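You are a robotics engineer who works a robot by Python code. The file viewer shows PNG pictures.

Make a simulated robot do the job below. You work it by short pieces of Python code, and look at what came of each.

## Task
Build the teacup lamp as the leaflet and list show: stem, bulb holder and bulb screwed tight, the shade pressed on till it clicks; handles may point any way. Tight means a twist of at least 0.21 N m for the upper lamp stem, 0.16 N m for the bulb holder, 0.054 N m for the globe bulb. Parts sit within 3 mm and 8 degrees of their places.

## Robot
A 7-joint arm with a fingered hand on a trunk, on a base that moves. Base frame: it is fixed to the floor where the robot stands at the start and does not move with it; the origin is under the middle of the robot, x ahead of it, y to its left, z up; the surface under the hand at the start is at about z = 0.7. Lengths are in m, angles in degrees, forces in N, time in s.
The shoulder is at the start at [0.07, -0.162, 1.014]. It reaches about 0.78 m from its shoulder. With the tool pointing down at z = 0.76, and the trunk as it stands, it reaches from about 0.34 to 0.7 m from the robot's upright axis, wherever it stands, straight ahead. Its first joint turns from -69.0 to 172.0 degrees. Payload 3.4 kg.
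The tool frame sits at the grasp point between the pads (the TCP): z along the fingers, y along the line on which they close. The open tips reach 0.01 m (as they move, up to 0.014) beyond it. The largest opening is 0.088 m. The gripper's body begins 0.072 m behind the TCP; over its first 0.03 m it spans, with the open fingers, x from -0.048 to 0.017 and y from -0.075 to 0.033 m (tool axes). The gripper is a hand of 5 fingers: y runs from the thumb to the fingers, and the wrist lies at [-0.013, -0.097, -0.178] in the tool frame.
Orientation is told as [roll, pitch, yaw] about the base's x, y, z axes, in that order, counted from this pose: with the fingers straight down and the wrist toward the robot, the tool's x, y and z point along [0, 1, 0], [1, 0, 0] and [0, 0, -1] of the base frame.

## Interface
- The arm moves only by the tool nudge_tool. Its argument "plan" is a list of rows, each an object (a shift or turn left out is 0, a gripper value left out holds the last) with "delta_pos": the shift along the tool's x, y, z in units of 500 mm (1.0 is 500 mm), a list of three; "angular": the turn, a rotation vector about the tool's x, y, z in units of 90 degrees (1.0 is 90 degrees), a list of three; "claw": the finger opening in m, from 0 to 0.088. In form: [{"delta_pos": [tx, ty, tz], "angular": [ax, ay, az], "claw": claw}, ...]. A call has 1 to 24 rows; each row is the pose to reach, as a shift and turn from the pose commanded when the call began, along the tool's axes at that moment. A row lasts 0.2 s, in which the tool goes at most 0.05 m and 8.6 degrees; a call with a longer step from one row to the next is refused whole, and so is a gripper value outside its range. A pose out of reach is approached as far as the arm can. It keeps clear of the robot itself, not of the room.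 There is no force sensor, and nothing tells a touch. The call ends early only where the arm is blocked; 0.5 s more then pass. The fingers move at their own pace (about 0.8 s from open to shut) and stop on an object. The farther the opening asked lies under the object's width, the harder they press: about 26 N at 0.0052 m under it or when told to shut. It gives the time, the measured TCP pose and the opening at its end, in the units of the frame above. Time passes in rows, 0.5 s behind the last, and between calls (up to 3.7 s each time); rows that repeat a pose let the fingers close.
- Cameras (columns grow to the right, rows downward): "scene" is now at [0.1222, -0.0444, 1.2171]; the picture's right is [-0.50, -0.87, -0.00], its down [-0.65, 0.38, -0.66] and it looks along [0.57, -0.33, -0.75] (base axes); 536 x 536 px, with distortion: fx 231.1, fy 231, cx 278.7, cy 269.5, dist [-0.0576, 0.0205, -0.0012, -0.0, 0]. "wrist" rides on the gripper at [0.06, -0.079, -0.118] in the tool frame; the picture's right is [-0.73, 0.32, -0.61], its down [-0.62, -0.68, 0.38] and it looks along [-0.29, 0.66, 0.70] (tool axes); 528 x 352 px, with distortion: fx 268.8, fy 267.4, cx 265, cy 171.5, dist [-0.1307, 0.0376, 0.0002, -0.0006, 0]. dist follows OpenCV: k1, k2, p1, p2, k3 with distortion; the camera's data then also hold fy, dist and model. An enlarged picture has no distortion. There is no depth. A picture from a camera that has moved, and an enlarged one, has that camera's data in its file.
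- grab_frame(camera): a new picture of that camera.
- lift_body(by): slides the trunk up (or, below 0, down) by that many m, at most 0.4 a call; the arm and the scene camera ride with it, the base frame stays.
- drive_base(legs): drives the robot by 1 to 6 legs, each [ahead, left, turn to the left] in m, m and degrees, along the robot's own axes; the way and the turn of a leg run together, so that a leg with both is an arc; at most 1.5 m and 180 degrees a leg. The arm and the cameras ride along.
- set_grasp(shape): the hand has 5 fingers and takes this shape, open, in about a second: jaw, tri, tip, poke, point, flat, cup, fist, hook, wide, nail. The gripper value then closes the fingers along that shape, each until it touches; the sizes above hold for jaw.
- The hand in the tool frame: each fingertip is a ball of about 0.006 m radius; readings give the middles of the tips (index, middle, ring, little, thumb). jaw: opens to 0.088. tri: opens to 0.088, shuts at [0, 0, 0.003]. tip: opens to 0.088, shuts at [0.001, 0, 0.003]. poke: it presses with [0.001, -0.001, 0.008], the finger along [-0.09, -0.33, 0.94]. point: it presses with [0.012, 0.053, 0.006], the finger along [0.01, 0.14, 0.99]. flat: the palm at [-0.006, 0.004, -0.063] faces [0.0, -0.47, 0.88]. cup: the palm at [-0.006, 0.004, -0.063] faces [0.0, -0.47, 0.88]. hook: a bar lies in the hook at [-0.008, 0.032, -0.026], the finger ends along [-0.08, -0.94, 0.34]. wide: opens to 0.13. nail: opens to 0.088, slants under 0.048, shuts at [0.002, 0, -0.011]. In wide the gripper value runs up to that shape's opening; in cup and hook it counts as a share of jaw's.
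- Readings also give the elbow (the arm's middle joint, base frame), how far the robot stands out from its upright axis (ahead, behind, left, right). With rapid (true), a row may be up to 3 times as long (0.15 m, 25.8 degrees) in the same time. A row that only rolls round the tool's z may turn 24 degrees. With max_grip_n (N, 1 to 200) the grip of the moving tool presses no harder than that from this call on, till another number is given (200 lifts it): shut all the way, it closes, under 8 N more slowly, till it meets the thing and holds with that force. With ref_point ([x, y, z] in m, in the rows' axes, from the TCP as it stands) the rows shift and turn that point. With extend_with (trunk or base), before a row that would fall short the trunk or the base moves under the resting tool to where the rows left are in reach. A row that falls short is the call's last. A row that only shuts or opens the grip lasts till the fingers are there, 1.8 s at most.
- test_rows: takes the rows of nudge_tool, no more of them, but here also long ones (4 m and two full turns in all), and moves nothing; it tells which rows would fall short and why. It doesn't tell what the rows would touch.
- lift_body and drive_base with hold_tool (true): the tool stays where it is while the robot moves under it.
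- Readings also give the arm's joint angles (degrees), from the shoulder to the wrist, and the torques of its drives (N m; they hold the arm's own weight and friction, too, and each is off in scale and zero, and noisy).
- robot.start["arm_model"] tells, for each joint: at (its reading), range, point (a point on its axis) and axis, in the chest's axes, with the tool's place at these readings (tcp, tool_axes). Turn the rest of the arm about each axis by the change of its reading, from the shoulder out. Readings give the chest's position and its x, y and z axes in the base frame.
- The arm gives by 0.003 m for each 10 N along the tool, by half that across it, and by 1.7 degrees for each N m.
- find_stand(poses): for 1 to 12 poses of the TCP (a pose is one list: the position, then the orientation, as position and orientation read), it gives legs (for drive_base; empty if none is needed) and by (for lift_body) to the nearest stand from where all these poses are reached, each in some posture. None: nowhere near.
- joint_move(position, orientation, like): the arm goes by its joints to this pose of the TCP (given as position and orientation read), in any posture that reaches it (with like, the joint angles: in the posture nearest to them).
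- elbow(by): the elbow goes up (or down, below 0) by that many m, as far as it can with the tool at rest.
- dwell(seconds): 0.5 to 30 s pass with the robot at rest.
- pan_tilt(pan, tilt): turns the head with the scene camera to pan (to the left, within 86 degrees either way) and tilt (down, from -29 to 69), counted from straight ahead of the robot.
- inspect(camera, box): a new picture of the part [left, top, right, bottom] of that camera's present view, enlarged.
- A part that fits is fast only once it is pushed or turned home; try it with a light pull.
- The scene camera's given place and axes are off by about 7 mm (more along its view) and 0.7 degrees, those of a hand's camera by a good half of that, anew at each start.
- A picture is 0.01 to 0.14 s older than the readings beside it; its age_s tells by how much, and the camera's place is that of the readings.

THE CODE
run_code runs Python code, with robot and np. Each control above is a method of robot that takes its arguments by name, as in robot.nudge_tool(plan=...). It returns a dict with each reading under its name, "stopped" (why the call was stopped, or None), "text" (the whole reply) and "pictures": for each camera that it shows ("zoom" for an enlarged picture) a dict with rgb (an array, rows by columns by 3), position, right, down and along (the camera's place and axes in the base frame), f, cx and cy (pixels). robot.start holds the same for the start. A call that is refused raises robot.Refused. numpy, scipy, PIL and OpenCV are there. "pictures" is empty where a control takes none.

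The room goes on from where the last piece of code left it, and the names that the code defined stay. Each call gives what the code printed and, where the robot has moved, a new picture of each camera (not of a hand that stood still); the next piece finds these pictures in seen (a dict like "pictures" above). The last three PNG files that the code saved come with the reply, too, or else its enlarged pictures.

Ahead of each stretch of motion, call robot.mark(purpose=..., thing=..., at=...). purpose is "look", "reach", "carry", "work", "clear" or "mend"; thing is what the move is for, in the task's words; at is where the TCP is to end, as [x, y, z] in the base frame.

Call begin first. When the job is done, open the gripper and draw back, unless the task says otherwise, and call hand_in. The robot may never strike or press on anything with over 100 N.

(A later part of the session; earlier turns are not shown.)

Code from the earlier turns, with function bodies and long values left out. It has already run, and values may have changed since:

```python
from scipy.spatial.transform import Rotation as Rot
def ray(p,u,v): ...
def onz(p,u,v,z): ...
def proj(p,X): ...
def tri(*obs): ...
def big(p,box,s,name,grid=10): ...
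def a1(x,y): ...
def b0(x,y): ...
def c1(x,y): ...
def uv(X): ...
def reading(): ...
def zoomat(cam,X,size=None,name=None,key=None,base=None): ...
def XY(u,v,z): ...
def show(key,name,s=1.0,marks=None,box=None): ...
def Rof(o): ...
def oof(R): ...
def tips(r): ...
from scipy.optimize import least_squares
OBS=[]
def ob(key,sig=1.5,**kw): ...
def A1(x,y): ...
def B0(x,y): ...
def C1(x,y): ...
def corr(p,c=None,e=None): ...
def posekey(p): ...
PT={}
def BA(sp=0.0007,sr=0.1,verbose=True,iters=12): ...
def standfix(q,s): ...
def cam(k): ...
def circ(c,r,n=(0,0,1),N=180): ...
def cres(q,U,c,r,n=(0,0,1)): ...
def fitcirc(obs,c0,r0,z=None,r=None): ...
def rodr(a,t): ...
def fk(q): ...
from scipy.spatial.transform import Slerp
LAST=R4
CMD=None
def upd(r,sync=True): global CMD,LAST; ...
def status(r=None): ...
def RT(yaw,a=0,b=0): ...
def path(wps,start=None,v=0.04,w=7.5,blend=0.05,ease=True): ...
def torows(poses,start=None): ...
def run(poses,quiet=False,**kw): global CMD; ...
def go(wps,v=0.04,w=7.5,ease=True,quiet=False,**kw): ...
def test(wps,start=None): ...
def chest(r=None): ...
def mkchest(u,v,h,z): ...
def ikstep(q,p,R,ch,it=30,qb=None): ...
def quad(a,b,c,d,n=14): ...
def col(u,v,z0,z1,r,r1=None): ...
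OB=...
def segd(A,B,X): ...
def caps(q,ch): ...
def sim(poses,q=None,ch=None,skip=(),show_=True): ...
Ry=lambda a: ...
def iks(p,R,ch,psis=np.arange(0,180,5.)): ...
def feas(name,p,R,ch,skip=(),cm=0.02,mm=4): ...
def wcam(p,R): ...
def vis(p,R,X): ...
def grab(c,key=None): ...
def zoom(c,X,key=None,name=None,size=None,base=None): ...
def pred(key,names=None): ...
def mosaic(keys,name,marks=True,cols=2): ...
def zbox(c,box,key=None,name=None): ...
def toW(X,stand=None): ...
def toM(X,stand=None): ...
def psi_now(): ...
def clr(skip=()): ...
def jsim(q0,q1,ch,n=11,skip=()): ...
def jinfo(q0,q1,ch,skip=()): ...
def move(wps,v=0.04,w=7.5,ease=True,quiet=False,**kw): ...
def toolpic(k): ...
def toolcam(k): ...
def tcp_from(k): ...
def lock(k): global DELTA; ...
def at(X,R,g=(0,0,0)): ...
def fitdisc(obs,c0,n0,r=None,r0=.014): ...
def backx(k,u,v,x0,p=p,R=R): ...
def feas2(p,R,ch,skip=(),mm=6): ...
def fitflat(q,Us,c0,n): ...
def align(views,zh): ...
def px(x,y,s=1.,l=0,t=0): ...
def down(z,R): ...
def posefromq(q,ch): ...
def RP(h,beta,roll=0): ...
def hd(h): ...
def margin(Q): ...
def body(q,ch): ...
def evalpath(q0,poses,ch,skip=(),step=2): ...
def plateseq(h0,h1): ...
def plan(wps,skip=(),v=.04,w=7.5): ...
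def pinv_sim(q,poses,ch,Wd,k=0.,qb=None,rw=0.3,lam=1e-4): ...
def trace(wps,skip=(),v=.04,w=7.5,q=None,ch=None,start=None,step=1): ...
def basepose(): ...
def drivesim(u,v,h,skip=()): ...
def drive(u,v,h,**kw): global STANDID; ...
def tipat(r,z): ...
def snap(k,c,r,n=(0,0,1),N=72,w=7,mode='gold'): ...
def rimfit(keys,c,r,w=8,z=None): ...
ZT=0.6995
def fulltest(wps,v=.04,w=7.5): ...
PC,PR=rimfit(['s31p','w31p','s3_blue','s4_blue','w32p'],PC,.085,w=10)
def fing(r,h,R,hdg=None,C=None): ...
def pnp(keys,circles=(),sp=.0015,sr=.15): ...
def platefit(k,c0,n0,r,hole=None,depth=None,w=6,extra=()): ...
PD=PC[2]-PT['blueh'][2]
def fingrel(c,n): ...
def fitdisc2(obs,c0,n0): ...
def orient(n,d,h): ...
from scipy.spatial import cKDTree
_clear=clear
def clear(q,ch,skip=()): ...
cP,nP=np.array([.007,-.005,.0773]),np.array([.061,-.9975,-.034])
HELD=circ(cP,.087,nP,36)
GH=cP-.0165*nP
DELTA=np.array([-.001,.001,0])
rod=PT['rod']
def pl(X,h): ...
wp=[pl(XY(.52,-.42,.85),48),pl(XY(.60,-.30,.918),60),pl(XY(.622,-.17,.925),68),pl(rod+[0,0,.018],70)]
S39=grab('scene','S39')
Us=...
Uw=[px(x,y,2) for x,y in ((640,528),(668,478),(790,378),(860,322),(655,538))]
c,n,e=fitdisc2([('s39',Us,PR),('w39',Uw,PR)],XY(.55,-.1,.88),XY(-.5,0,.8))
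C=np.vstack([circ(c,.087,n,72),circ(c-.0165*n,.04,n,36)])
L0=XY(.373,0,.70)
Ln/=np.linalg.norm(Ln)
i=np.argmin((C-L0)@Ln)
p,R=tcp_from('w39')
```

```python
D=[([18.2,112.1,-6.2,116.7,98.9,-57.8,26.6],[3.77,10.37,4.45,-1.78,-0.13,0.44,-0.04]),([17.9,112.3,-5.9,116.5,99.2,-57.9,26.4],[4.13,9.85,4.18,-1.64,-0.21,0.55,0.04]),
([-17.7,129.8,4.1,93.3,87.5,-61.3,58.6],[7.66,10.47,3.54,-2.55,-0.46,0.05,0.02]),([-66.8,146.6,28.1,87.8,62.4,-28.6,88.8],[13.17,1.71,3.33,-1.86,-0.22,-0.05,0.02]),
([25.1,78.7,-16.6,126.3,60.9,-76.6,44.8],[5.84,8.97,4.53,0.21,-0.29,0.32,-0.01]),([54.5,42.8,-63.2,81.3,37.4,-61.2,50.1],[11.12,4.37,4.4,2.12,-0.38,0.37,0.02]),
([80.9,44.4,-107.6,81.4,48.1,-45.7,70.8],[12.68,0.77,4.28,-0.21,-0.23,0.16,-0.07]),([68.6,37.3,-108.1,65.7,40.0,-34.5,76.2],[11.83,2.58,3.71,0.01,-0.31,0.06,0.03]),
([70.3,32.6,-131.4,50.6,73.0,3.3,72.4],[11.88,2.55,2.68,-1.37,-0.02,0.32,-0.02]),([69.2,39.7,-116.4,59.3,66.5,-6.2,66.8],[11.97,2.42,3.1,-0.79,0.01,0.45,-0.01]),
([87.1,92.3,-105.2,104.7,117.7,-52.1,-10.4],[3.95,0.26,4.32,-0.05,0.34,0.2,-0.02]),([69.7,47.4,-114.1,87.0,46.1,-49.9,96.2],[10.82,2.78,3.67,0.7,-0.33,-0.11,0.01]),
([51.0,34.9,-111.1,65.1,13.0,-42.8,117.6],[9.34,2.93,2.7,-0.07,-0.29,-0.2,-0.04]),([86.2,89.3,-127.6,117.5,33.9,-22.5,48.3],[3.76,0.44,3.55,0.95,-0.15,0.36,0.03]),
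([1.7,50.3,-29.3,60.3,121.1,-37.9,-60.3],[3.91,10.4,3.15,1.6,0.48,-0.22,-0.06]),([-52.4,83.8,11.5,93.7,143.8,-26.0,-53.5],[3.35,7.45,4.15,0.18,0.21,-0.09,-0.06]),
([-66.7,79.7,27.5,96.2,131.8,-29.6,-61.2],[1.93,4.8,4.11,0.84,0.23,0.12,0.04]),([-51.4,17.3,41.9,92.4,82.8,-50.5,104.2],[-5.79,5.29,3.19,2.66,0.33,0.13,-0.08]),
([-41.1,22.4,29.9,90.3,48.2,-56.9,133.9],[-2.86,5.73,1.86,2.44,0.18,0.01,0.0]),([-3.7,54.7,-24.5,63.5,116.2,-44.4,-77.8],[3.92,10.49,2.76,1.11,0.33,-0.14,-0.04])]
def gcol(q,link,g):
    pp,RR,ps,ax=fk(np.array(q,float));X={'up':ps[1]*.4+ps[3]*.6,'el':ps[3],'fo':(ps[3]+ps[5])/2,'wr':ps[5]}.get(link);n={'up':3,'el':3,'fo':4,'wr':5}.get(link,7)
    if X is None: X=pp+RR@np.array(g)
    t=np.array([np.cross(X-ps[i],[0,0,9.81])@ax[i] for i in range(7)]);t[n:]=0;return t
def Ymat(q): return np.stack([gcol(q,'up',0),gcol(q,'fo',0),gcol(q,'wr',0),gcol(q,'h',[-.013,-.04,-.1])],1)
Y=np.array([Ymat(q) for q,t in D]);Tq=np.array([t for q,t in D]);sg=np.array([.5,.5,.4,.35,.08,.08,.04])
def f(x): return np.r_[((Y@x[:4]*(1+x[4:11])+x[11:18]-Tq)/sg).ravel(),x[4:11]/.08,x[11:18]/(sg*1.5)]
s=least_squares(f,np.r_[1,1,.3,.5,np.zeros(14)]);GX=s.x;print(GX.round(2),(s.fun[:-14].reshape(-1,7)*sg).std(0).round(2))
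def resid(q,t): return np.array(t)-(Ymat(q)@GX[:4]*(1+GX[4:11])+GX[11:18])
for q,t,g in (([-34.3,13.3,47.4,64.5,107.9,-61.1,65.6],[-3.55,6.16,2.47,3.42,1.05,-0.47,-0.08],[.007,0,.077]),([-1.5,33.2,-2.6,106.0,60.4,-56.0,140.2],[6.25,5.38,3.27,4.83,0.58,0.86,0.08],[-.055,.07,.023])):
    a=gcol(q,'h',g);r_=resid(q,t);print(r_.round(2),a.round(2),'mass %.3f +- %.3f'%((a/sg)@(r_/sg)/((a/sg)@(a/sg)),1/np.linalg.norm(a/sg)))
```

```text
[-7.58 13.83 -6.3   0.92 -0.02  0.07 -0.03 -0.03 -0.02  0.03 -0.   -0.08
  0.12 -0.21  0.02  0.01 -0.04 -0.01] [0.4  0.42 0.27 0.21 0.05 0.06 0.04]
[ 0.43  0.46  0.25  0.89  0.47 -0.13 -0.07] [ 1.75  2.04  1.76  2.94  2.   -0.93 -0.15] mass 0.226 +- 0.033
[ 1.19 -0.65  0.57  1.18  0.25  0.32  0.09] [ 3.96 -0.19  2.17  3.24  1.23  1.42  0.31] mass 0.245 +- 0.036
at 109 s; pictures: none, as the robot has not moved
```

```python
cH,nH=R.T@(c-p),R.T@n;phi0=np.degrees(np.arctan2(-uv(n)[1],-uv(n)[0]));th0=np.degrees(np.arccos(n[2]));R39=R.copy();lock('w39')
HELD=np.vstack([circ(cH-.002*nH,.087,nH,48),circ(cH-.0185*nH,.04,nH,24)])
OB['lbase']=col(.6285,-.0485,.70,.722,.073);OB['ysau']=col(.5155,-.602,.705,.715,.057)
OB['prop']=np.vstack([quad(XY(.38,v,.70),XY(.50,v,.70),XY(.45,v,.86),XY(.445,v,.86),8) for v in(.09,-.125)])
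def tiltR(th_,phi):
    Rz=Rot.from_euler('z',phi-phi0,degrees=True).as_matrix()
    return Rz@Rot.from_rotvec(np.radians(th0-th_)*np.cross([0,0,1.],hd(phi0))).as_matrix()@R39
def lowpose(th_,phi,L,gap):
    """L: place of the rim's low point on the table"""
    R_=tiltR(th_,phi);P_=HELD@R_.T;lo=R_@cH-.087*(np.cos(np.radians(th_))*hd(phi)+[0,0,np.sin(np.radians(th_))])
    t_=np.r_[L[:2]-lo[:2],ZT+gap-P_[:,2].min()];return (t_+DELTA,R_)
print(phi0,th0,uv(lowpose(th0,phi0,XY(.511,-.083,0),.088)[0]),uv(CMD[0]))
PHI=-40;Lf=XY(.45,-.44,0)-.087*hd(PHI)
wpA=[lowpose(th0,phi0,XY(.525,-.10,0),.018),lowpose(th0,phi0,XY(.53,-.30,0),.012),lowpose(th0,-15,XY(.50,-.385,0),.012),lowpose(th0,PHI,Lf,.008)]
wpB=[lowpose(th0-4,PHI,Lf,-.001)+(None,.008)]+[lowpose(t_,PHI,Lf,-.001)+(None,.018) for t_ in (42,30,20,12)]
Q=trace(wpA+wpB,v=.04,step=1);print(fulltest(wpA+wpB))
Rf=wpB[-1][1];pf=wpB[-1][0]
for nm,x in dict(iMCP=(.008,.027,-.066),iPIP=(.005,.012,-.03),mPIP=(-.007,.035,-.027),mMCP=(-.008,.031,-.064),cam=(.06,-.079,-.118),itip=(.004,-.007,-.0045)).items(): print(nm,uv(pf+Rf@x))
```

```text
delta mm [-4.2 -1.4 -0.9] rot [0.17 0.52 0.06]
1.6388797959901775 58.31835503896805 [ 0.5987 -0.118   0.9316] [ 0.5985 -0.1199  0.9314]
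[ 0.601 -0.122  0.921] [ -2.  33.  -3. 104.  62. -55. 138.] [(0.032, 'lamp', 'held'), (0.037, 'prop', 'held')]
[ 0.606 -0.129  0.894] [ -2.  32.  -3.  98.  65. -51. 131.] [(0.023, 'lamp', 'held'), (0.034, 'prop', 'held')]
[ 0.611 -0.147  0.869] [ -3.  33.  -3.  92.  70. -49. 123.] [(0.024, 'lamp', 'held'), (0.03, 'prop', 'held')]
[ 0.614 -0.18   0.86 ] [ -5.  35.   0.  89.  77. -49. 116.] [(0.03, 'lbase', 'held'), (0.03, 'prop', 'held')]
[ 0.615 -0.219  0.859] [ -9.  37.   4.  87.  84. -50. 109.] [(0.041, 'prop', 'held'), (0.042, 'gcup', 'held')]
[ 0.616 -0.258  0.858] [-12.  39.   8.  83.  90. -52. 102.] [(0.03, 'gcup', 'held'), (0.059, 'leaf', 'held')]
[ 0.617 -0.297  0.857] [-14.  41.  13.  79.  96. -56.  95.] [(0.025, 'gcup', 'held'), (0.058, 'leaf', 'held')]
[ 0.613 -0.335  0.856] [-17.  41.  17.  76.  99. -58.  91.] [(0.023, 'gcup', 'held'), (0.06, 'leaf', 'held')]
[ 0.603 -0.373  0.856] [-22.  41.  22.  76. 102. -57.  89.] [(0.025, 'gcup', 'held'), (0.065, 'leaf', 'held')]
[ 0.589 -0.409  0.856] [-29.  39.  28.  77. 104. -56.  89.] [(0.033, 'gcup', 'held'), (0.071, 'leaf', 'held')]
[ 0.567 -0.437  0.855] [-35.  36.  33.  80. 105. -53.  90.] [(0.039, 'gcup', 'held'), (0.082, 'leaf', 'held')]
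[ 0.535 -0.452  0.855] [-42.  30.  37.  87. 104. -48.  92.] [(0.036, 'gcup', 'held'), (0.092, 'ysau', 'held')]
[ 0.497 -0.459  0.854] [-48.  23.  39.  94. 102. -43.  95.] [(0.029, 'gcup', 'held'), (0.109, 'ysau', 'held')]
[ 0.459 -0.466  0.852] [-53.  16.  40.  99. 101. -38.  96.] [(0.032, 'gcup', 'held'), (0.128, 'ysau', 'held')]
[ 0.436 -0.471  0.849] [-55.  11.  41. 101. 101. -37.  96.] [(0.04, 'gcup', 'held'), (0.135, 'ysau', 'held')]
[ 0.43  -0.475  0.844] [-55.  11.  41. 100. 102. -37.  96.] [(0.043, 'gcup', 'held'), (0.134, 'ysau', 'held')]
[ 0.435 -0.479  0.836] [-54.  13.  40.  98. 103. -38.  97.] [(0.044, 'gcup', 'held'), (0.129, 'ysau', 'held')]
[ 0.443 -0.485  0.826] [-53.  16.  40.  94. 104. -41. 100.] [(0.046, 'gcup', 'held'), (0.12, 'ysau', 'held')]
[ 0.452 -0.493  0.814] [-51.  21.  39.  88. 106. -45. 103.] [(0.048, 'gcup', 'held'), (0.107, 'ysau', 'tips')]
[ 0.461 -0.5    0.801] [-48.  25.  37.  81. 109. -49. 106.] [(0.049, 'gcup', 'held'), (0.091, 'ysau', 'tips')]
[ 0.468 -0.507  0.786] [-44.  29.  35.  73. 111. -54. 107.] [(0.05, 'gcup', 'held'), (0.076, 'ysau', 'tips')]
[ 0.475 -0.512  0.771] [-39.  32.  33.  63. 113. -60. 107.] [(0.052, 'gcup', 'held'), (0.06, 'ysau', 'tips')]
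[ 0.48  -0.517  0.755] [-32.  36.  30.  50. 115. -68. 106.] [(0.046, 'ysau', 'tips'), (0.053, 'gcup', 'held')]
[ 0.484 -0.52   0.744] [-24.  39.  26.  36. 115. -74. 103.] [(0.034, 'ysau', 'tips'), (0.053, 'gcup', 'held')]
[ 0.485 -0.521  0.74 ] [-19.  40.  24.  28. 114. -78. 101.] [(0.029, 'ysau', 'tips'), (0.054, 'gcup', 'held')]
every row is in reach
iMCP [ 0.4224 -0.5548  0.7321]
iPIP [ 0.4571 -0.5372  0.7358]
mPIP [ 0.4426 -0.5179  0.7259]
mMCP [ 0.4163 -0.5408  0.7389]
cam [ 0.4591 -0.6643  0.7896]
itip [ 0.4868 -0.5288  0.7438]
at 109 s; pictures: scene, wrist
```

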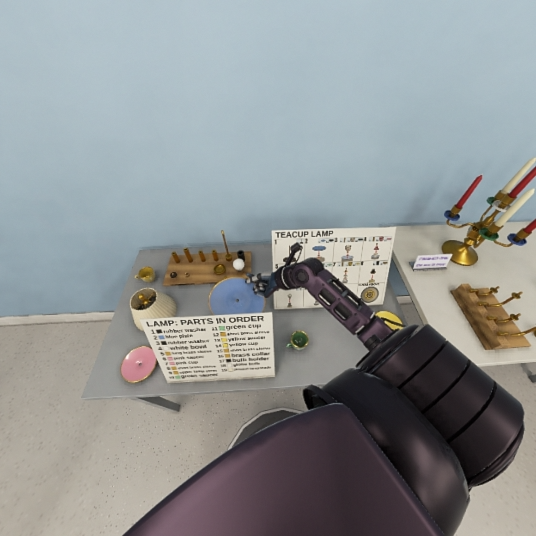

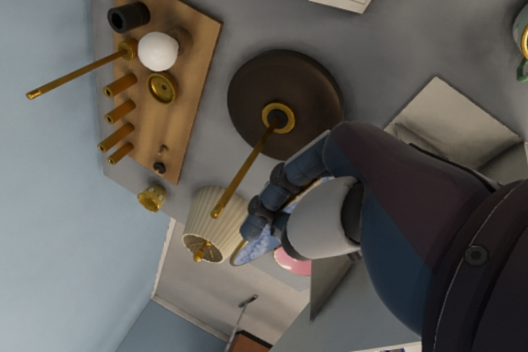

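```python
robot.mark(purpose="mend",thing="blue plate, laid back down for a better grip",at=wpB[-1][0].round(3).tolist())
wpA[-1]=lowpose(th0,PHI,Lf,.006)
move(wpA,v=.042,w=7);print(LAST['fingertips'])
W40=grab('wrist','W40');S40=grab('scene','S40');zbox('wrist',[160,100,400,340],'w40');zoom('scene',XY(.43,-.42,.78),'s40',base=S40,size=120)
show('w40','a.png',s=1.5,marks=proj(toolcam('w40'),circ(cH,PR,nH,60)));show('s40','b.png',s=1.5,marks=proj(cam('s40'),toM(LAST['position'])+circ(cH,PR,nH,40)@Rof(LAST['orientation']).T))
```

```text
t 112.5 stop None pos [ 0.2462 -0.5898  0.8479] uv [ 0.4273 -0.4753  0.8479] ori [68.8, 85.6, -99.5] grip 0.0011 tri
  q [-55.7, 9.0, 41.3, 102.6, 100.9, -35.5, 94.8] tq [-5.63, 3.29, 3.6, 3.37, 0.8, 0.07, -0.01] elbow uv [ 0.0496 -0.4837  1.0795] base [0.0085, -0.2145, 10.9] chest z 1.2691
  meas-cmd mm [-0.5 -3.8 -1.7] deg [-0.04 -0.2  -0.27]
[[0.0041, -0.0074, -0.0045], [-0.0025, 0.014, 0.0041], [-0.0221, -0.0042, -0.0558], [-0.0315, -0.0038, -0.059], [-0.0107, 0.0109, -0.0054]]
at 113 s; pictures: scene, wrist, a.png, b.png
```

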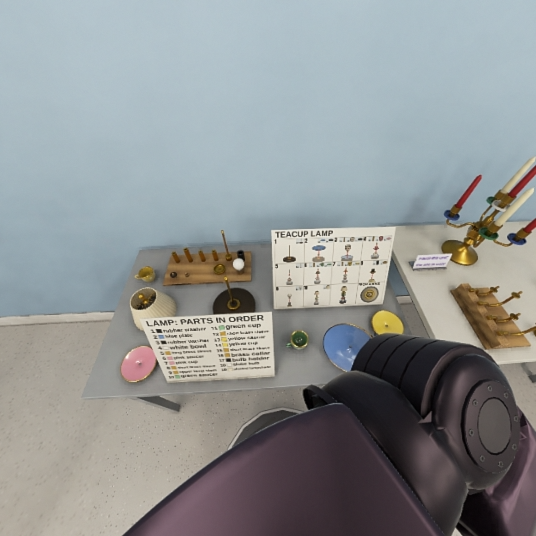

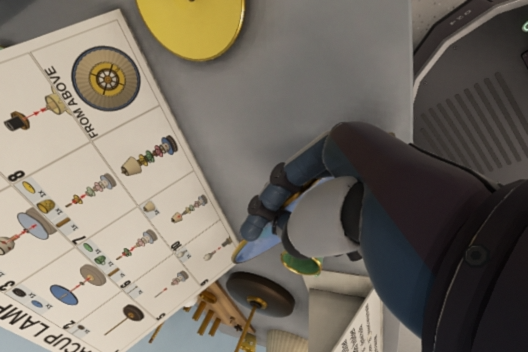

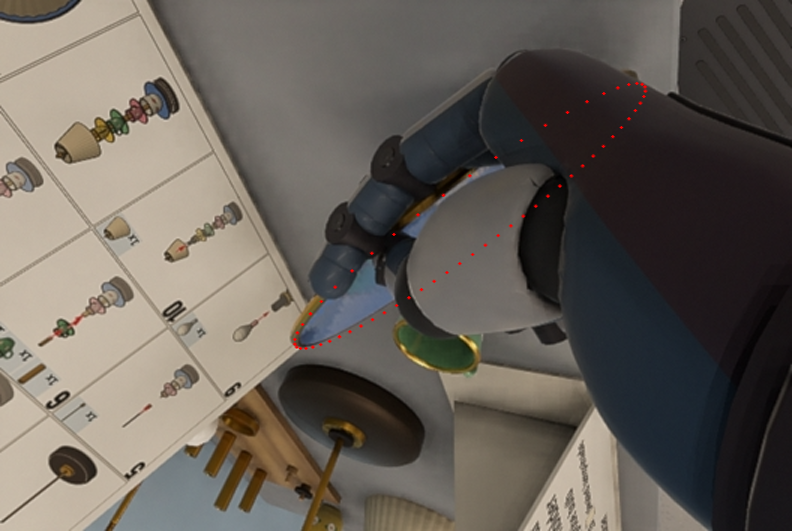

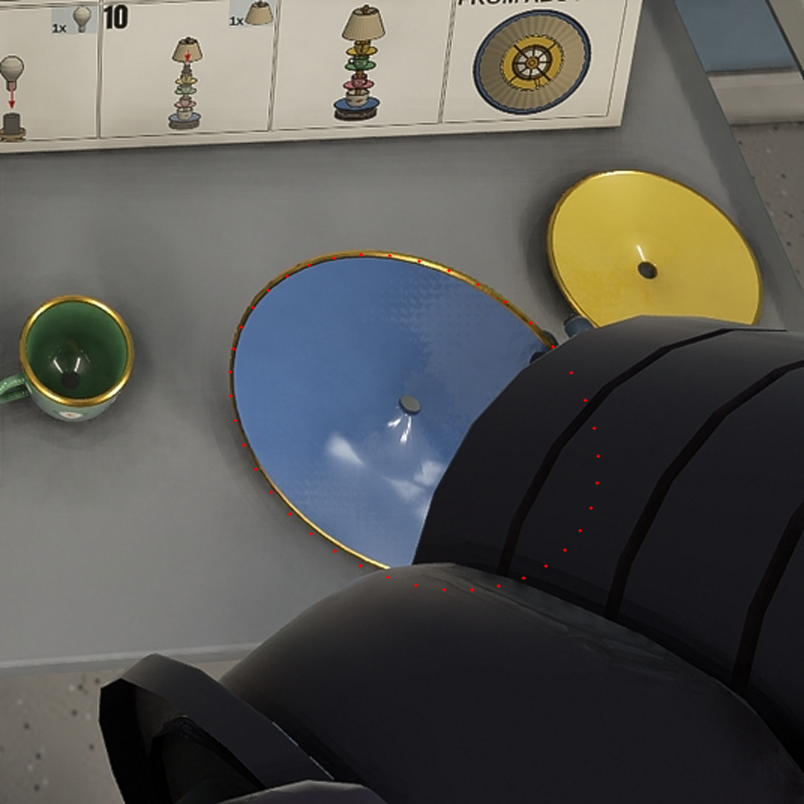

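```python
wpB=[lowpose(th0-2,PHI,Lf,.001)+(None,.006)]+[lowpose(t_,PHI,Lf,.0005)+(None,.02) for t_ in (42,30,20)]+[lowpose(12,PHI,Lf,0)+(None,.012)]
move(wpB,w=6);print(LAST['fingertips'])
W41=grab('wrist','W41');S41=grab('scene','S41');zbox('wrist',[160,100,400,340],'w41');zoom('scene',XY(.45,-.44,.72),'s41',base=S41,size=120)
show('w41','a.png',s=1.5,marks=proj(toolcam('w41'),circ(cH,PR,nH,60)));show('s41','b.png',s=1.5,marks=proj(cam('s41'),toM(LAST['position'])+circ(cH,PR,nH,40)@Rof(LAST['orientation']).T))
```

```text
t 116.0 stop None pos [ 0.2867 -0.6535  0.7398] uv [ 0.4866 -0.522   0.7398] ori [-68.1, 47.2, 124.8] grip 0.0009 tri
  q [-21.7, 39.3, 25.5, 32.1, 113.8, -76.3, 103.2] tq [-1.97, 10.26, 1.75, 1.54, 0.65, -0.58, 0.0] elbow uv [ 0.2715 -0.5109  1.0455] base [0.0085, -0.2145, 10.9] chest z 1.2696
  meas-cmd mm [ 1.1 -1.9 -1.3] deg [-0.33 -0.16 -0.32]
[[0.0041, -0.0074, -0.0045], [-0.0028, 0.013, 0.0047], [-0.0221, -0.0042, -0.0558], [-0.0315, -0.0038, -0.059], [-0.011, 0.0106, -0.0057]]
at 116 s; pictures: scene, wrist, a.png, b.png
```

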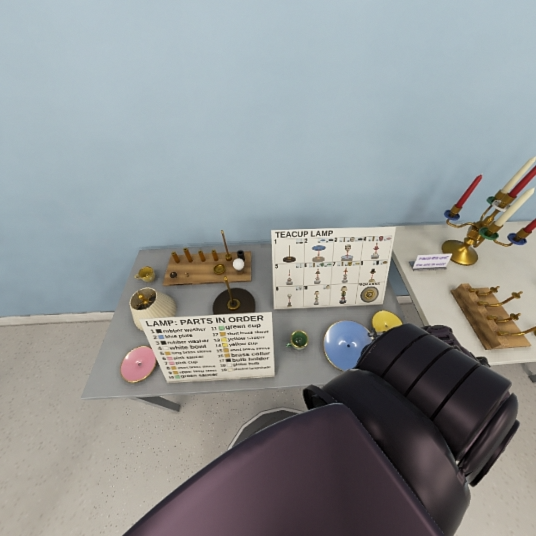

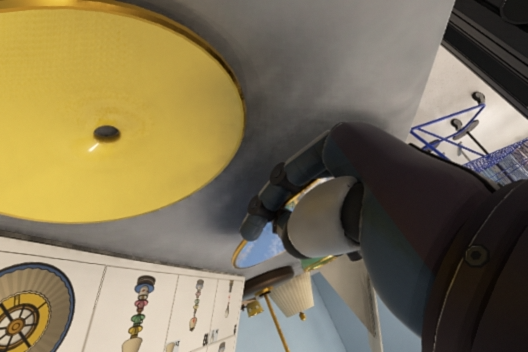

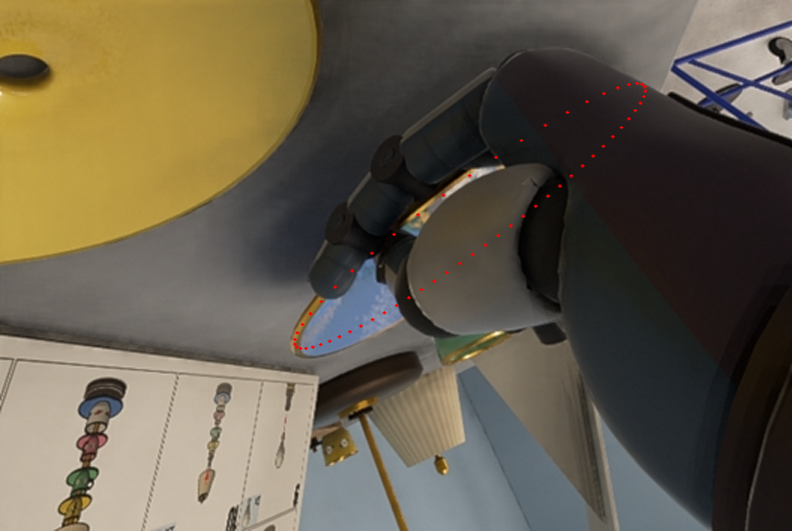

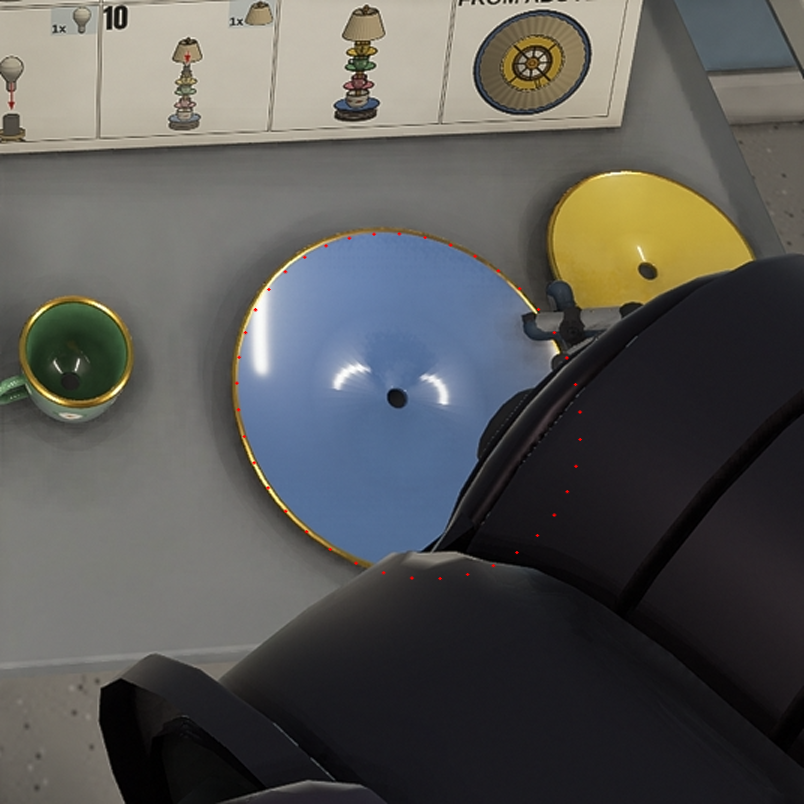

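```python
p0,Rf=CMD
run([(p0-[0,0,.004],Rf,None)],quiet=True);run([(p0-[0,0,.004],Rf,0.016)],quiet=True);HELD=None
wp=[(p0-[0,0,.009]+.012*hd(-85),Rf,None,.005),(p0-[0,0,.007]+.03*hd(-100),Rf,None,.008),(p0+[0,0,.06]+.045*hd(-130),Rf,None,.025)]
print(fulltest(wp));move(wp);print(LAST['fingertips'])
S42=grab('scene','S42');zoom('scene',XY(.45,-.44,.72),'s42',base=S42,size=120);show('s42','a.png')
PC,_=rimfit(['s42'],XY(.452,-.437,.718),PR,w=12,z=.718)
```

```text
would fall short: row 3, 4, 5, 6 (row 3: joint 6 at its end (1 is at the shoulder); short by 0.003 m and 0.0 degrees; another posture of the arm reaches the last pose; with extend_with the robot looks
NOT MOVED: would fall short: row 3, 4, 5, 6 (row 3: joint 6 at its end (1 is at the shoulder); short by 0.003 m and 0.0 degrees; another posture of the arm reaches the last pose; with extend_with the robot looks for a place from which the rows are in reach)
fingertips at the last pose, as now bent (base frame): [[0.246, -0.672, 0.786], [0.243, -0.66, 0.795], [0.204, -0.677, 0.83], [0.199, -0.672, 0.839], [0.255, -0.683, 0.811]]
Traceback (most recent call last):
  File "code105", line 5, in <module>
    print(fulltest(wp));move(wp);print(LAST['fingertips'])
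                        ~~~~^^^^
  File "code32", line 6, in move
    if not t.startswith('every row'): print('NOT MOVED:',t);raise RuntimeError('short')
                                                            ^^^^^^^^^^^^^^^^^^^^^^^^^^^
RuntimeError: short
at 118 s; pictures: scene, wrist
```

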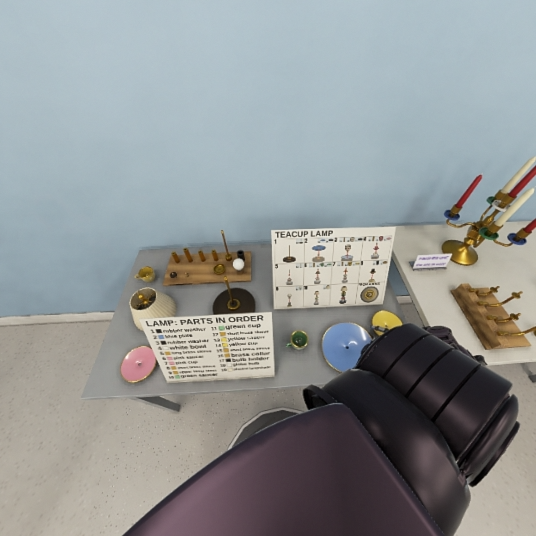

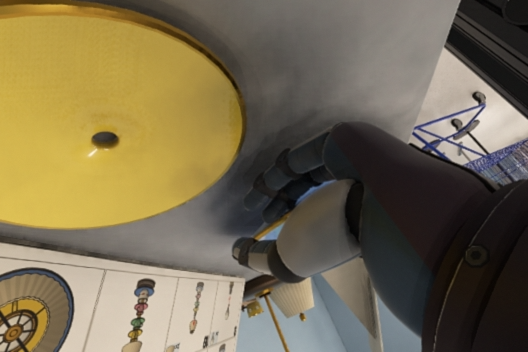

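```python
status();print(LAST['fingertips']);p0,Rf=CMD
S42=grab('scene','S42');zoom('scene',XY(.45,-.44,.72),'s42',base=S42,size=120);zbox('wrist',[200,120,360,310],'w42');mosaic(['s42','w42'],'a.png',marks=False)
def slerp(A,B,t): return Slerp([0,1],Rot.from_matrix([A,B]))(t).as_matrix()
Rm_=RP(35,60)
wp=[(p0-[0,0,.002]+.018*hd(-80),slerp(Rf,Rm_,.12),None,.006),(p0+[0,0,.006]+.035*hd(-100),slerp(Rf,Rm_,.3),None,.01),(p0+[0,0,.06]+.06*hd(-140),slerp(Rf,Rm_,.7),None,.025)]
print(fulltest(wp));Q=trace(wp)
```

```text
t 117.8 stop None pos [ 0.2859 -0.6542  0.7378] uv [ 0.4861 -0.5229  0.7378] ori [-68.3, 47.2, 124.6] grip 0.0167 tri
  q [-20.4, 39.3, 25.2, 29.8, 113.5, -76.8, 101.9] tq [-1.44, 10.97, 1.66, 1.46, 0.6, -0.59, -0.04] elbow uv [ 0.2728 -0.5097  1.0441] base [0.0085, -0.2145, 10.9] chest z 1.2696
  meas-cmd mm [ 0.3 -2.6  0.7] deg [-0.26 -0.27 -0.37]
[[0.0075, 0.0145, 0.0033], [-0.0081, 0.015, 0.0031], [-0.0214, -0.0056, -0.0463], [-0.032, -0.0071, -0.0516], [0.0002, -0.015, 0.0034]]
every row is in reach
[ 0.485 -0.522  0.737] [-19.  40.  24.  27. 113. -78. 101.] [(0.026, 'ysau', 'tips'), (0.116, 'leaf', 'tips')]
[ 0.486 -0.526  0.737] [-19.  41.  24.  28. 112. -77. 101.] [(0.021, 'ysau', 'tips'), (0.115, 'leaf', 'tips')]
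[ 0.487 -0.531  0.736] [-19.  41.  23.  28. 111. -76. 102.] [(0.016, 'ysau', 'tips'), (0.114, 'leaf', 'tips')]
[ 0.487 -0.537  0.736] [-21.  42.  23.  31. 110. -74. 103.] [(0.011, 'ysau', 'tips'), (0.113, 'leaf', 'tips')]
[ 0.485 -0.544  0.738] [-25.  42.  23.  37. 109. -71. 106.] [(0.01, 'ysau', 'tips'), (0.116, 'leaf', 'tips')]
[ 0.481 -0.55   0.742] [-30.  43.  23.  45. 107. -68. 111.] [(0.006, 'ysau', 'tips'), (0.121, 'leaf', 'tips')]
[ 0.473 -0.555  0.751] [-38.  44.  23.  56. 104. -63. 118.] [(0.016, 'ysau', 'tips'), (0.132, 'leaf', 'tips')]
[ 0.462 -0.557  0.766] [-47.  46.  24.  68. 100. -57. 127.] [(0.032, 'ysau', 'tips'), (0.149, 'leaf', 'tips')]
[ 0.451 -0.558  0.781] [-56.  49.  26.  79.  94. -53. 137.] [(0.05, 'ysau', 'tips'), (0.166, 'leaf', 'tips')]
[ 0.442 -0.559  0.793] [-62.  51.  27.  86.  89. -51. 144.] [(0.063, 'ysau', 'tips'), (0.179, 'leaf', 'tips')]
[ 0.439 -0.559  0.797] [-64.  51.  28.  88.  86. -51. 147.] [(0.069, 'ysau', 'tips'), (0.183, 'leaf', 'tips')]
at 118 s; pictures: scene, wrist, a.png
```

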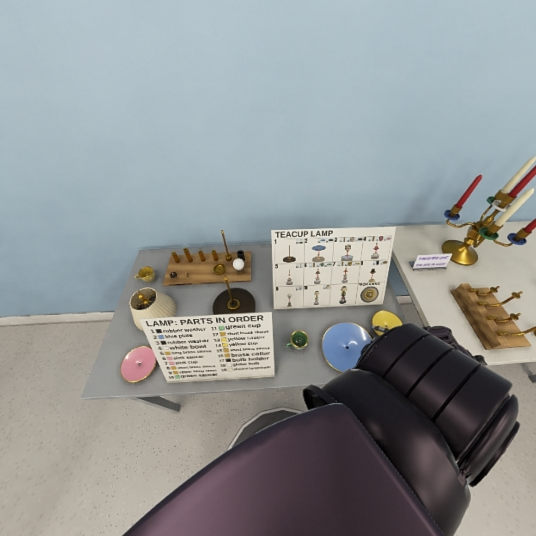

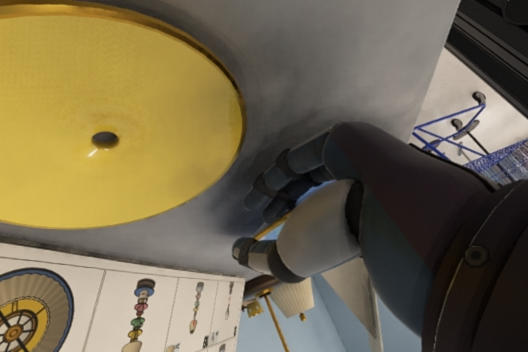

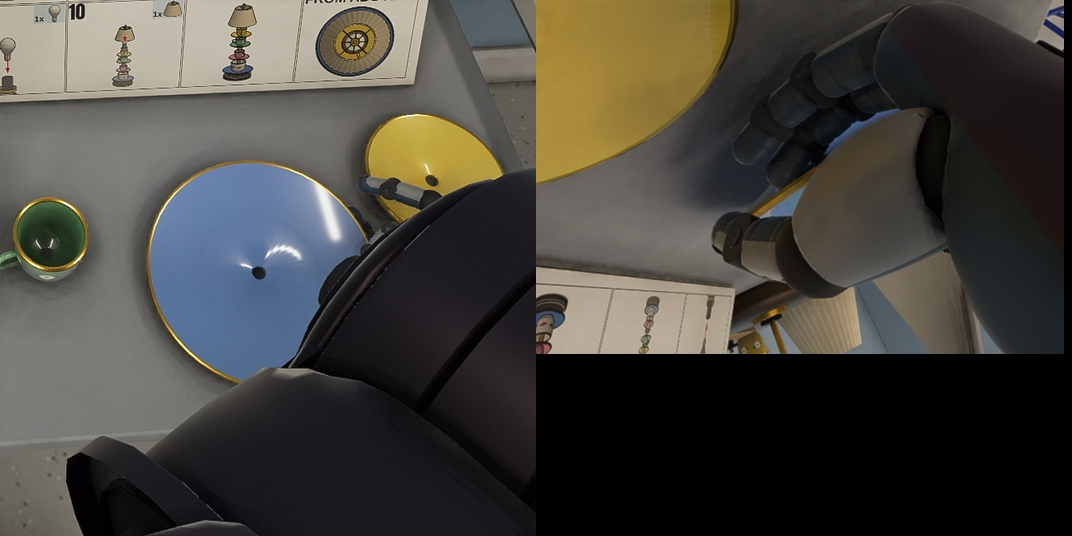

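```python
U=snap('s42',XY(.445,-.44,.718),PR,w=14);c,n,e=fitdisc2([('s42',U,PR)],XY(.445,-.44,.718),[0,0,1]);print(len(U),uv(c),uv(n),e)
PC,_=rimfit(['s42'],np.r_[c[:2],.718],PR,w=8,z=.718);print('hole',uv(onz(cam('s42'),259,273,.704)))
OBS[:]=[o for o in OBS if not(o[1]=='blueh' and o[0] in('W35','w35'))];PT.pop('blueh',None)
DELTA=np.array([-.0005,.0015,0]);GI=np.array([.0075,.0295,.003]);PE=XY(.372,-.445,0)
for roll in (20,-20):
  for h_,be in ((20,70),(35,65),(45,70)):
    Rd=RP(h_,be,roll);print('roll',roll,h_,be,'middle higher by',(Rd@[-.0148,0,0])[2].round(4))
    if (Rd@[-.0148,0,0])[2]<0: continue
    hole=np.r_[PC[:2],.707];Rt_=RP(12,0);gp=np.r_[PE[:2],.706]-.053*hd(12)+DELTA
    wp=[(p0+[0,0,.04],slerp(Rf,Rd,.3),.046),(at(hole+[0,0,.02],Rd,GI),Rd),(at(hole,Rd,GI),Rd),(at(np.r_[PE[:2],.707],Rd,GI),Rd)]
    wp2=[(at(np.r_[PE[:2],.75],Rd,GI),Rd),(gp-.05*hd(12)+[0,0,.04],RP(12,15)),(gp-.05*hd(12)+[0,0,.005],Rt_),(gp,Rt_)]
    print('  ',fulltest(wp)[:90],'|',fulltest(wp+wp2)[:90]);plan(wp);plan(wp+wp2)
```

```text
46 [ 0.446  -0.4343  0.722 ] [-0.0729  0.1556  0.9851] 0.00010478359533261448
{'s42': 33} [ 0.4442 -0.439   0.718 ] 0.0899 0.00065
hole [ 0.4477 -0.4386  0.704 ]
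roll 20 20 70 middle higher by 0.0017
   would fall short: row 7, 8, 9, 10, 11, 12 (row 7: joint 7 at its end (1 is at the shoulder | would fall short: row 7, 8, 9, 10, 11, 12, 13, 14, 15, 16, 17, 18 (row 7: joint 7 at its e
plan: end q [-34.  54. -10.  94.  66. -62. 209.] margin -37 clear (0.028, 'ysau', 'tips') err 0.0001
plan: end q [-49.   4.  18.  68.  -6.  31. 203.] margin -50 clear (0.028, 'ysau', 'tips') err 0.0002
roll 20 35 65 middle higher by 0.0021
   would fall short: row 8, 9, 10, 11, 12 (row 8: joint 6, 7 at its end (1 is at the shoulder | would fall short: row 8, 9, 10, 11, 12, 13, 19, 20, 21, 22, 23 (row 8: joint 6, 7 at its e
plan: end q [-37.  53.  -8.  98.  59. -61. 198.] margin -26 clear (0.028, 'ysau', 'tips') err 0.0001
plan: end q [-49.   7.  14.  68.   4.  30. 197.] margin -37 clear (0.028, 'ysau', 'tips') err 0.0001
roll 20 45 70 middle higher by 0.0017
   would fall short: row 9, 10, 11, 12, 13 (row 9: joint 6, 7 at its end (1 is at the shoulde | would fall short: row 5, 6, 7, 8 (row 5: joint 6, 7 at its end (1 is at the shoulder); sho
plan: end q [-31.  54. -14.  97.  57. -68. 194.] margin -22 clear (0.028, 'ysau', 'tips') err 0.0001
plan: end q [-49.   5.  16.  68.  -0.  30. 199.] margin -38 clear (0.028, 'ysau', 'tips') err 0.0002
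roll -20 20 70 middle higher by -0.0017
roll -20 35 65 middle higher by -0.0021
roll -20 45 70 middle higher by -0.0017
at 118 s; pictures: scene, wrist
```

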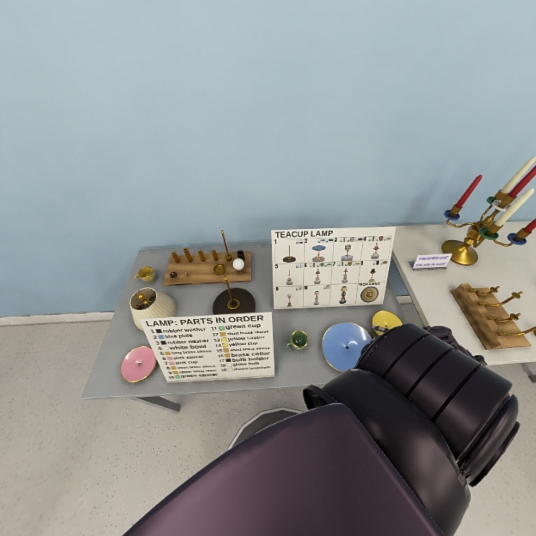

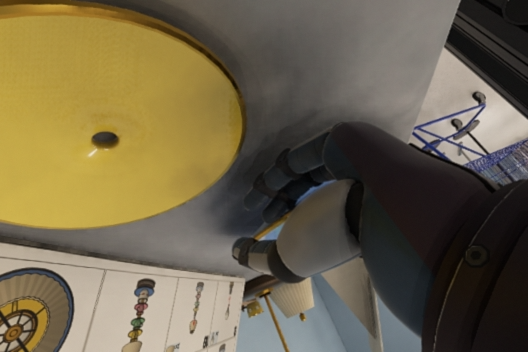

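```python
def RPa(h,beta,a=0): return RT(h+180,a,-(90-beta))
PCg=XY(.444,-.436,.718);PE=XY(.371,-.445,0)
w0=[(p0-[0,0,.003]+.02*hd(-75),slerp(Rf,Rm_,.10),None,.006),(p0+[0,0,.008]+.034*hd(-85),slerp(Rf,Rm_,.2),None,.01),(p0+[0,0,.04]+.034*hd(-100),slerp(Rf,Rm_,.4),None,.02)]
print(fulltest(w0));plan(w0)
HT=25;Rt_=RP(HT,2)
for h_,be,a_ in ((45,50,-20),(60,50,-20),(60,60,-20),(75,60,-20),(45,45,-30),(90,60,-20)):
    Rd=RPa(h_,be,a_);hole=np.r_[PCg[:2],.707];gp=np.r_[PE[:2],.706]-.053*hd(HT)+DELTA
    wp=w0+[(at(hole+[0,0,.03],Rd,GI),Rd),(at(hole,Rd,GI),Rd),(at(np.r_[PE[:2],.707],Rd,GI),Rd)]
    wp2=[(at(np.r_[PE[:2],.75],Rd,GI),Rd),(gp-.055*hd(HT)+[0,0,.04],RP(HT+5,15)),(gp-.055*hd(HT)+[0,0,.005],Rt_),(gp,Rt_)]
    print(h_,be,a_,'middle higher',(Rd@[-.0148,0,0])[2].round(4),'mPIP',(Rd@(np.array([-.007,.048,-.03])-GI))[2].round(3),fulltest(wp)[:70],'|',fulltest(wp+wp2)[:70]);plan(wp);plan(wp+wp2)
```

```text
every row is in reach
plan: end q [-45.  47.  26.  66. 103. -61. 126.] margin 3 clear (0.007, 'ysau', 'tips') err 0.0001
45 50 -20 middle higher 0.0039 mPIP 0.016 every row is in reach | would fall short: row 13 (row 13: the arm would meet the robot's body;
plan: end q [-47.  51.   1.  96.  67. -50. 145.] margin 3 clear (0.007, 'ysau', 'tips') err 0.0001
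plan: end q [-43.   1.  39.  63. 127. -45.  50.] margin -4 clear (0.007, 'ysau', 'tips') err 0.0002
60 50 -20 middle higher 0.0039 mPIP 0.016 every row is in reach | would fall short: row 15 (row 15: the arm would meet the robot's body;
plan: end q [-45.  53.  -2.  96.  66. -53. 133.] margin 3 clear (0.007, 'ysau', 'tips') err 0.0001
plan: end q [-43.   1.  39.  63. 127. -45.  50.] margin -4 clear (0.007, 'ysau', 'tips') err 0.0002
60 60 -20 middle higher 0.0044 mPIP 0.022 every row is in reach | would fall short: row 15 (row 15: the arm would meet the robot's body;
plan: end q [-36.  56. -12.  97.  60. -62. 146.] margin 3 clear (0.007, 'ysau', 'tips') err 0.0002
plan: end q [-47.  35. -27.  63.  53.  46. 172.] margin -6 clear (0.007, 'ysau', 'tips') err 0.0002
75 60 -20 middle higher 0.0044 mPIP 0.022 every row is in reach | would fall short: row 17 (row 17: the arm would meet the robot's body;
plan: end q [-34.  57. -15.  98.  56. -65. 137.] margin 3 clear (0.007, 'ysau', 'tips') err 0.0001
plan: end q [-46.  35. -28.  63.  54.  46. 172.] margin -6 clear (0.007, 'ysau', 'tips') err 0.0001
45 45 -30 middle higher 0.0052 mPIP 0.012 every row is in reach | would fall short: row 14 (row 14: the arm would meet the robot's body;
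plan: end q [-45.  48.   4.  88.  81. -55. 121.] margin 3 clear (0.007, 'ysau', 'tips') err 0.0002
plan: end q [-42.  -0.  42.  63. 123. -47.  51.] margin 0 clear (0.007, 'ysau', 'tips') err 0.0001
90 60 -20 middle higher 0.0044 mPIP 0.022 every row is in reach | would fall short: row 19 (row 19: the arm would meet the robot's body;
plan: end q [-32.  57. -18.  99.  50. -67. 128.] margin 3 clear (0.007, 'ysau', 'tips') err 0.0001
plan: end q [-46.  35. -29.  63.  55.  46. 172.] margin -6 clear (0.007, 'ysau', 'tips') err 0.0001
at 118 s; pictures: scene, wrist
```

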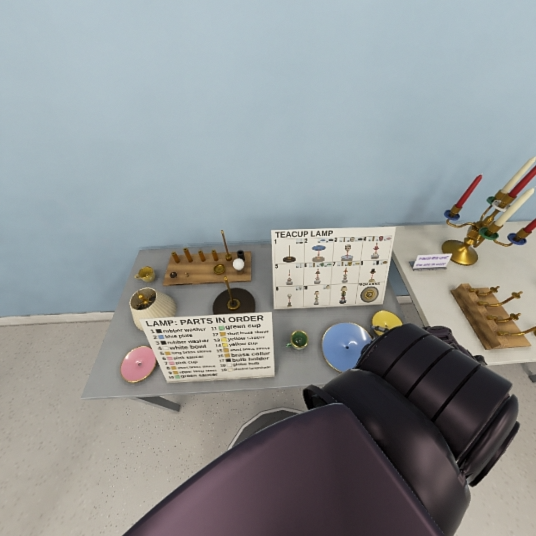

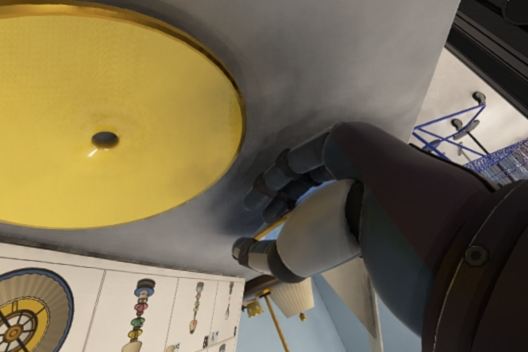

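```python
import inspect as I_, time
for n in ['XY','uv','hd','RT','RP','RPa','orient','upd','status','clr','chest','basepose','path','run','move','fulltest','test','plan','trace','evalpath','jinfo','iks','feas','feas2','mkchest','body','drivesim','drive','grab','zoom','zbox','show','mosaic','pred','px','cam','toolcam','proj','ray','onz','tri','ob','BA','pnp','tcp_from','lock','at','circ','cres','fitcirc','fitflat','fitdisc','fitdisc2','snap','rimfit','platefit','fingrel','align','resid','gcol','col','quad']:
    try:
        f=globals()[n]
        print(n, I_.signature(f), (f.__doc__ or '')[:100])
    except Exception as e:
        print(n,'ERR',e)
print(OB.keys())
print({k:np.round(uv(v),4) for k,v in PT.items()})
for w in w0: print(np.round(uv(w[0]),3), np.round(oof(w[1]),1), w[2:])
status()
```

```text
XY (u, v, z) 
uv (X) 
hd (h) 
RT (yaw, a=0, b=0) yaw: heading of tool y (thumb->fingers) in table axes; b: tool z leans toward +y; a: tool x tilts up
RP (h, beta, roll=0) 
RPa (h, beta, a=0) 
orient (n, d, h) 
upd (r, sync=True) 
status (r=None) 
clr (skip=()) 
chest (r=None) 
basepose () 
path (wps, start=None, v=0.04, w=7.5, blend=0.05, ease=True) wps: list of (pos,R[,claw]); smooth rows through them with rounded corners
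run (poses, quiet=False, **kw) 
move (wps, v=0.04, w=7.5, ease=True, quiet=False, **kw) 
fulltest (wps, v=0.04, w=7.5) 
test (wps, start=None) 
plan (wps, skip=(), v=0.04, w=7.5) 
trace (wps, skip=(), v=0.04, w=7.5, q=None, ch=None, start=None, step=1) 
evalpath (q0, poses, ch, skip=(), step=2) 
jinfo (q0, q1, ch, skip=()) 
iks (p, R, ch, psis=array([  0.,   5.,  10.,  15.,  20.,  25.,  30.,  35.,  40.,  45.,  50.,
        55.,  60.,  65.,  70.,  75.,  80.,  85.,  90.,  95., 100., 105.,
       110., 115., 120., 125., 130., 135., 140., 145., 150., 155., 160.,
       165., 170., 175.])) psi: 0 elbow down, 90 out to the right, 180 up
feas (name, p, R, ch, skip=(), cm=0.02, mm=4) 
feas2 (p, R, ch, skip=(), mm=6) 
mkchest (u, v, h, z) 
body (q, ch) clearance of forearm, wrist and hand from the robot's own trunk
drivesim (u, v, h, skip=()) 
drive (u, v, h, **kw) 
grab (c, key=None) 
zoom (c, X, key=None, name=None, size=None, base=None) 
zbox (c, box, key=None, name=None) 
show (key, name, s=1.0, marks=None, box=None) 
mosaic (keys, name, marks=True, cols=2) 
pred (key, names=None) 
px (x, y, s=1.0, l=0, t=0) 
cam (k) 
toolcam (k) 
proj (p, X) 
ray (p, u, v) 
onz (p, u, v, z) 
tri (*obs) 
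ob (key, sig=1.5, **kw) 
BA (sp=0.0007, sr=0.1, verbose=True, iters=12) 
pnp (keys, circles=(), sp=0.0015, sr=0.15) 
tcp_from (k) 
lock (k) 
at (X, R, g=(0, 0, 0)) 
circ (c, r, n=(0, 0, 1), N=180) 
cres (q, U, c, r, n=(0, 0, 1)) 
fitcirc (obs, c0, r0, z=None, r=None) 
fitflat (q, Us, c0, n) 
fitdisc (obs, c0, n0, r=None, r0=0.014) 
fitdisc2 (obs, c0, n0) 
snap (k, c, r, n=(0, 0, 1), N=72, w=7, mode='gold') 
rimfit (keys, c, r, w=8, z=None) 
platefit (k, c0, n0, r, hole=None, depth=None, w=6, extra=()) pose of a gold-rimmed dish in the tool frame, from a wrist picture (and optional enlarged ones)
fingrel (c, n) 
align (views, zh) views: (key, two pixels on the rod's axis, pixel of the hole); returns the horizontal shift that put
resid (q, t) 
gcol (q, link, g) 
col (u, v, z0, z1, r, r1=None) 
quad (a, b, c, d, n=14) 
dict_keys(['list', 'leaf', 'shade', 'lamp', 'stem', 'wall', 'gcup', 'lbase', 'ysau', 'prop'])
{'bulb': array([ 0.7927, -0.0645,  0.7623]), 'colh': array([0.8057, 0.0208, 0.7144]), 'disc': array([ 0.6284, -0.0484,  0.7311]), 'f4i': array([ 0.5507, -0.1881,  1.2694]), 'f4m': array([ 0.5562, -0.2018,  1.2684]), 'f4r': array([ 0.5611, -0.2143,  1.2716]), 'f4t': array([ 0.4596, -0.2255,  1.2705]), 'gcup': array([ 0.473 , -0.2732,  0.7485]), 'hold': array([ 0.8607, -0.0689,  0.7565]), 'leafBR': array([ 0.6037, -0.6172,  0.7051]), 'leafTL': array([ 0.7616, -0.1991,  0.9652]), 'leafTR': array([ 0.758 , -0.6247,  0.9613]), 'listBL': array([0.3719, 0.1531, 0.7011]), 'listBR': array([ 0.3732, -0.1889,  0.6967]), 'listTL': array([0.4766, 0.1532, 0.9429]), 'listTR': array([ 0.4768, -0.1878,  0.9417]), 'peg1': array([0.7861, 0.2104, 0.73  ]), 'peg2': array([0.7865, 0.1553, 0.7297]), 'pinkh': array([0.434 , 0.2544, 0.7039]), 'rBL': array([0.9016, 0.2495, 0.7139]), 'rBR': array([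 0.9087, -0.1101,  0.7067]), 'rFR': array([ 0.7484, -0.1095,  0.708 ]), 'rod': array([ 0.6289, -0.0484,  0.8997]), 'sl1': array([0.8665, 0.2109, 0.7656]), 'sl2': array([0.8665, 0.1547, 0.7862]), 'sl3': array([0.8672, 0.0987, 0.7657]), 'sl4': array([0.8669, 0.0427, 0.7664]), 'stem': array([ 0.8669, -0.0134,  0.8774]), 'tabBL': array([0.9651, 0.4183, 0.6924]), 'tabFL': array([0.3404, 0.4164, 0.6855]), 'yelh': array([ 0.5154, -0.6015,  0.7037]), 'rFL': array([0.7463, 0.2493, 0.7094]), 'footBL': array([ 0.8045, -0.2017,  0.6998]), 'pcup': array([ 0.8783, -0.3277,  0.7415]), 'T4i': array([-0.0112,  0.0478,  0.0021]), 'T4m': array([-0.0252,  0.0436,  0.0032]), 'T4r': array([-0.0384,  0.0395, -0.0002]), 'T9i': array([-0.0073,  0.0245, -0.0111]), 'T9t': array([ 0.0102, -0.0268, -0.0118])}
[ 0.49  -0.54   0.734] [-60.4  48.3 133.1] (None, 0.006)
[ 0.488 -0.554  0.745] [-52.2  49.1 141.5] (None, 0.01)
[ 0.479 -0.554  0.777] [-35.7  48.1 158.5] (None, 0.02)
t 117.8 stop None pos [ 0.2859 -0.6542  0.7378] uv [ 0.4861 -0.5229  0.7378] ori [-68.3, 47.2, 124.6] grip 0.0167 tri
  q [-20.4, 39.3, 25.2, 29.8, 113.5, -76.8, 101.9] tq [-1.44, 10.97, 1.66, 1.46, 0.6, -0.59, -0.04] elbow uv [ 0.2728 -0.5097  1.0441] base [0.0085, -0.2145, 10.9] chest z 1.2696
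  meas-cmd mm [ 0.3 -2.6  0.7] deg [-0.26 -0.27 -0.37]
at 118 s; pictures: none, as the robot has not moved
```

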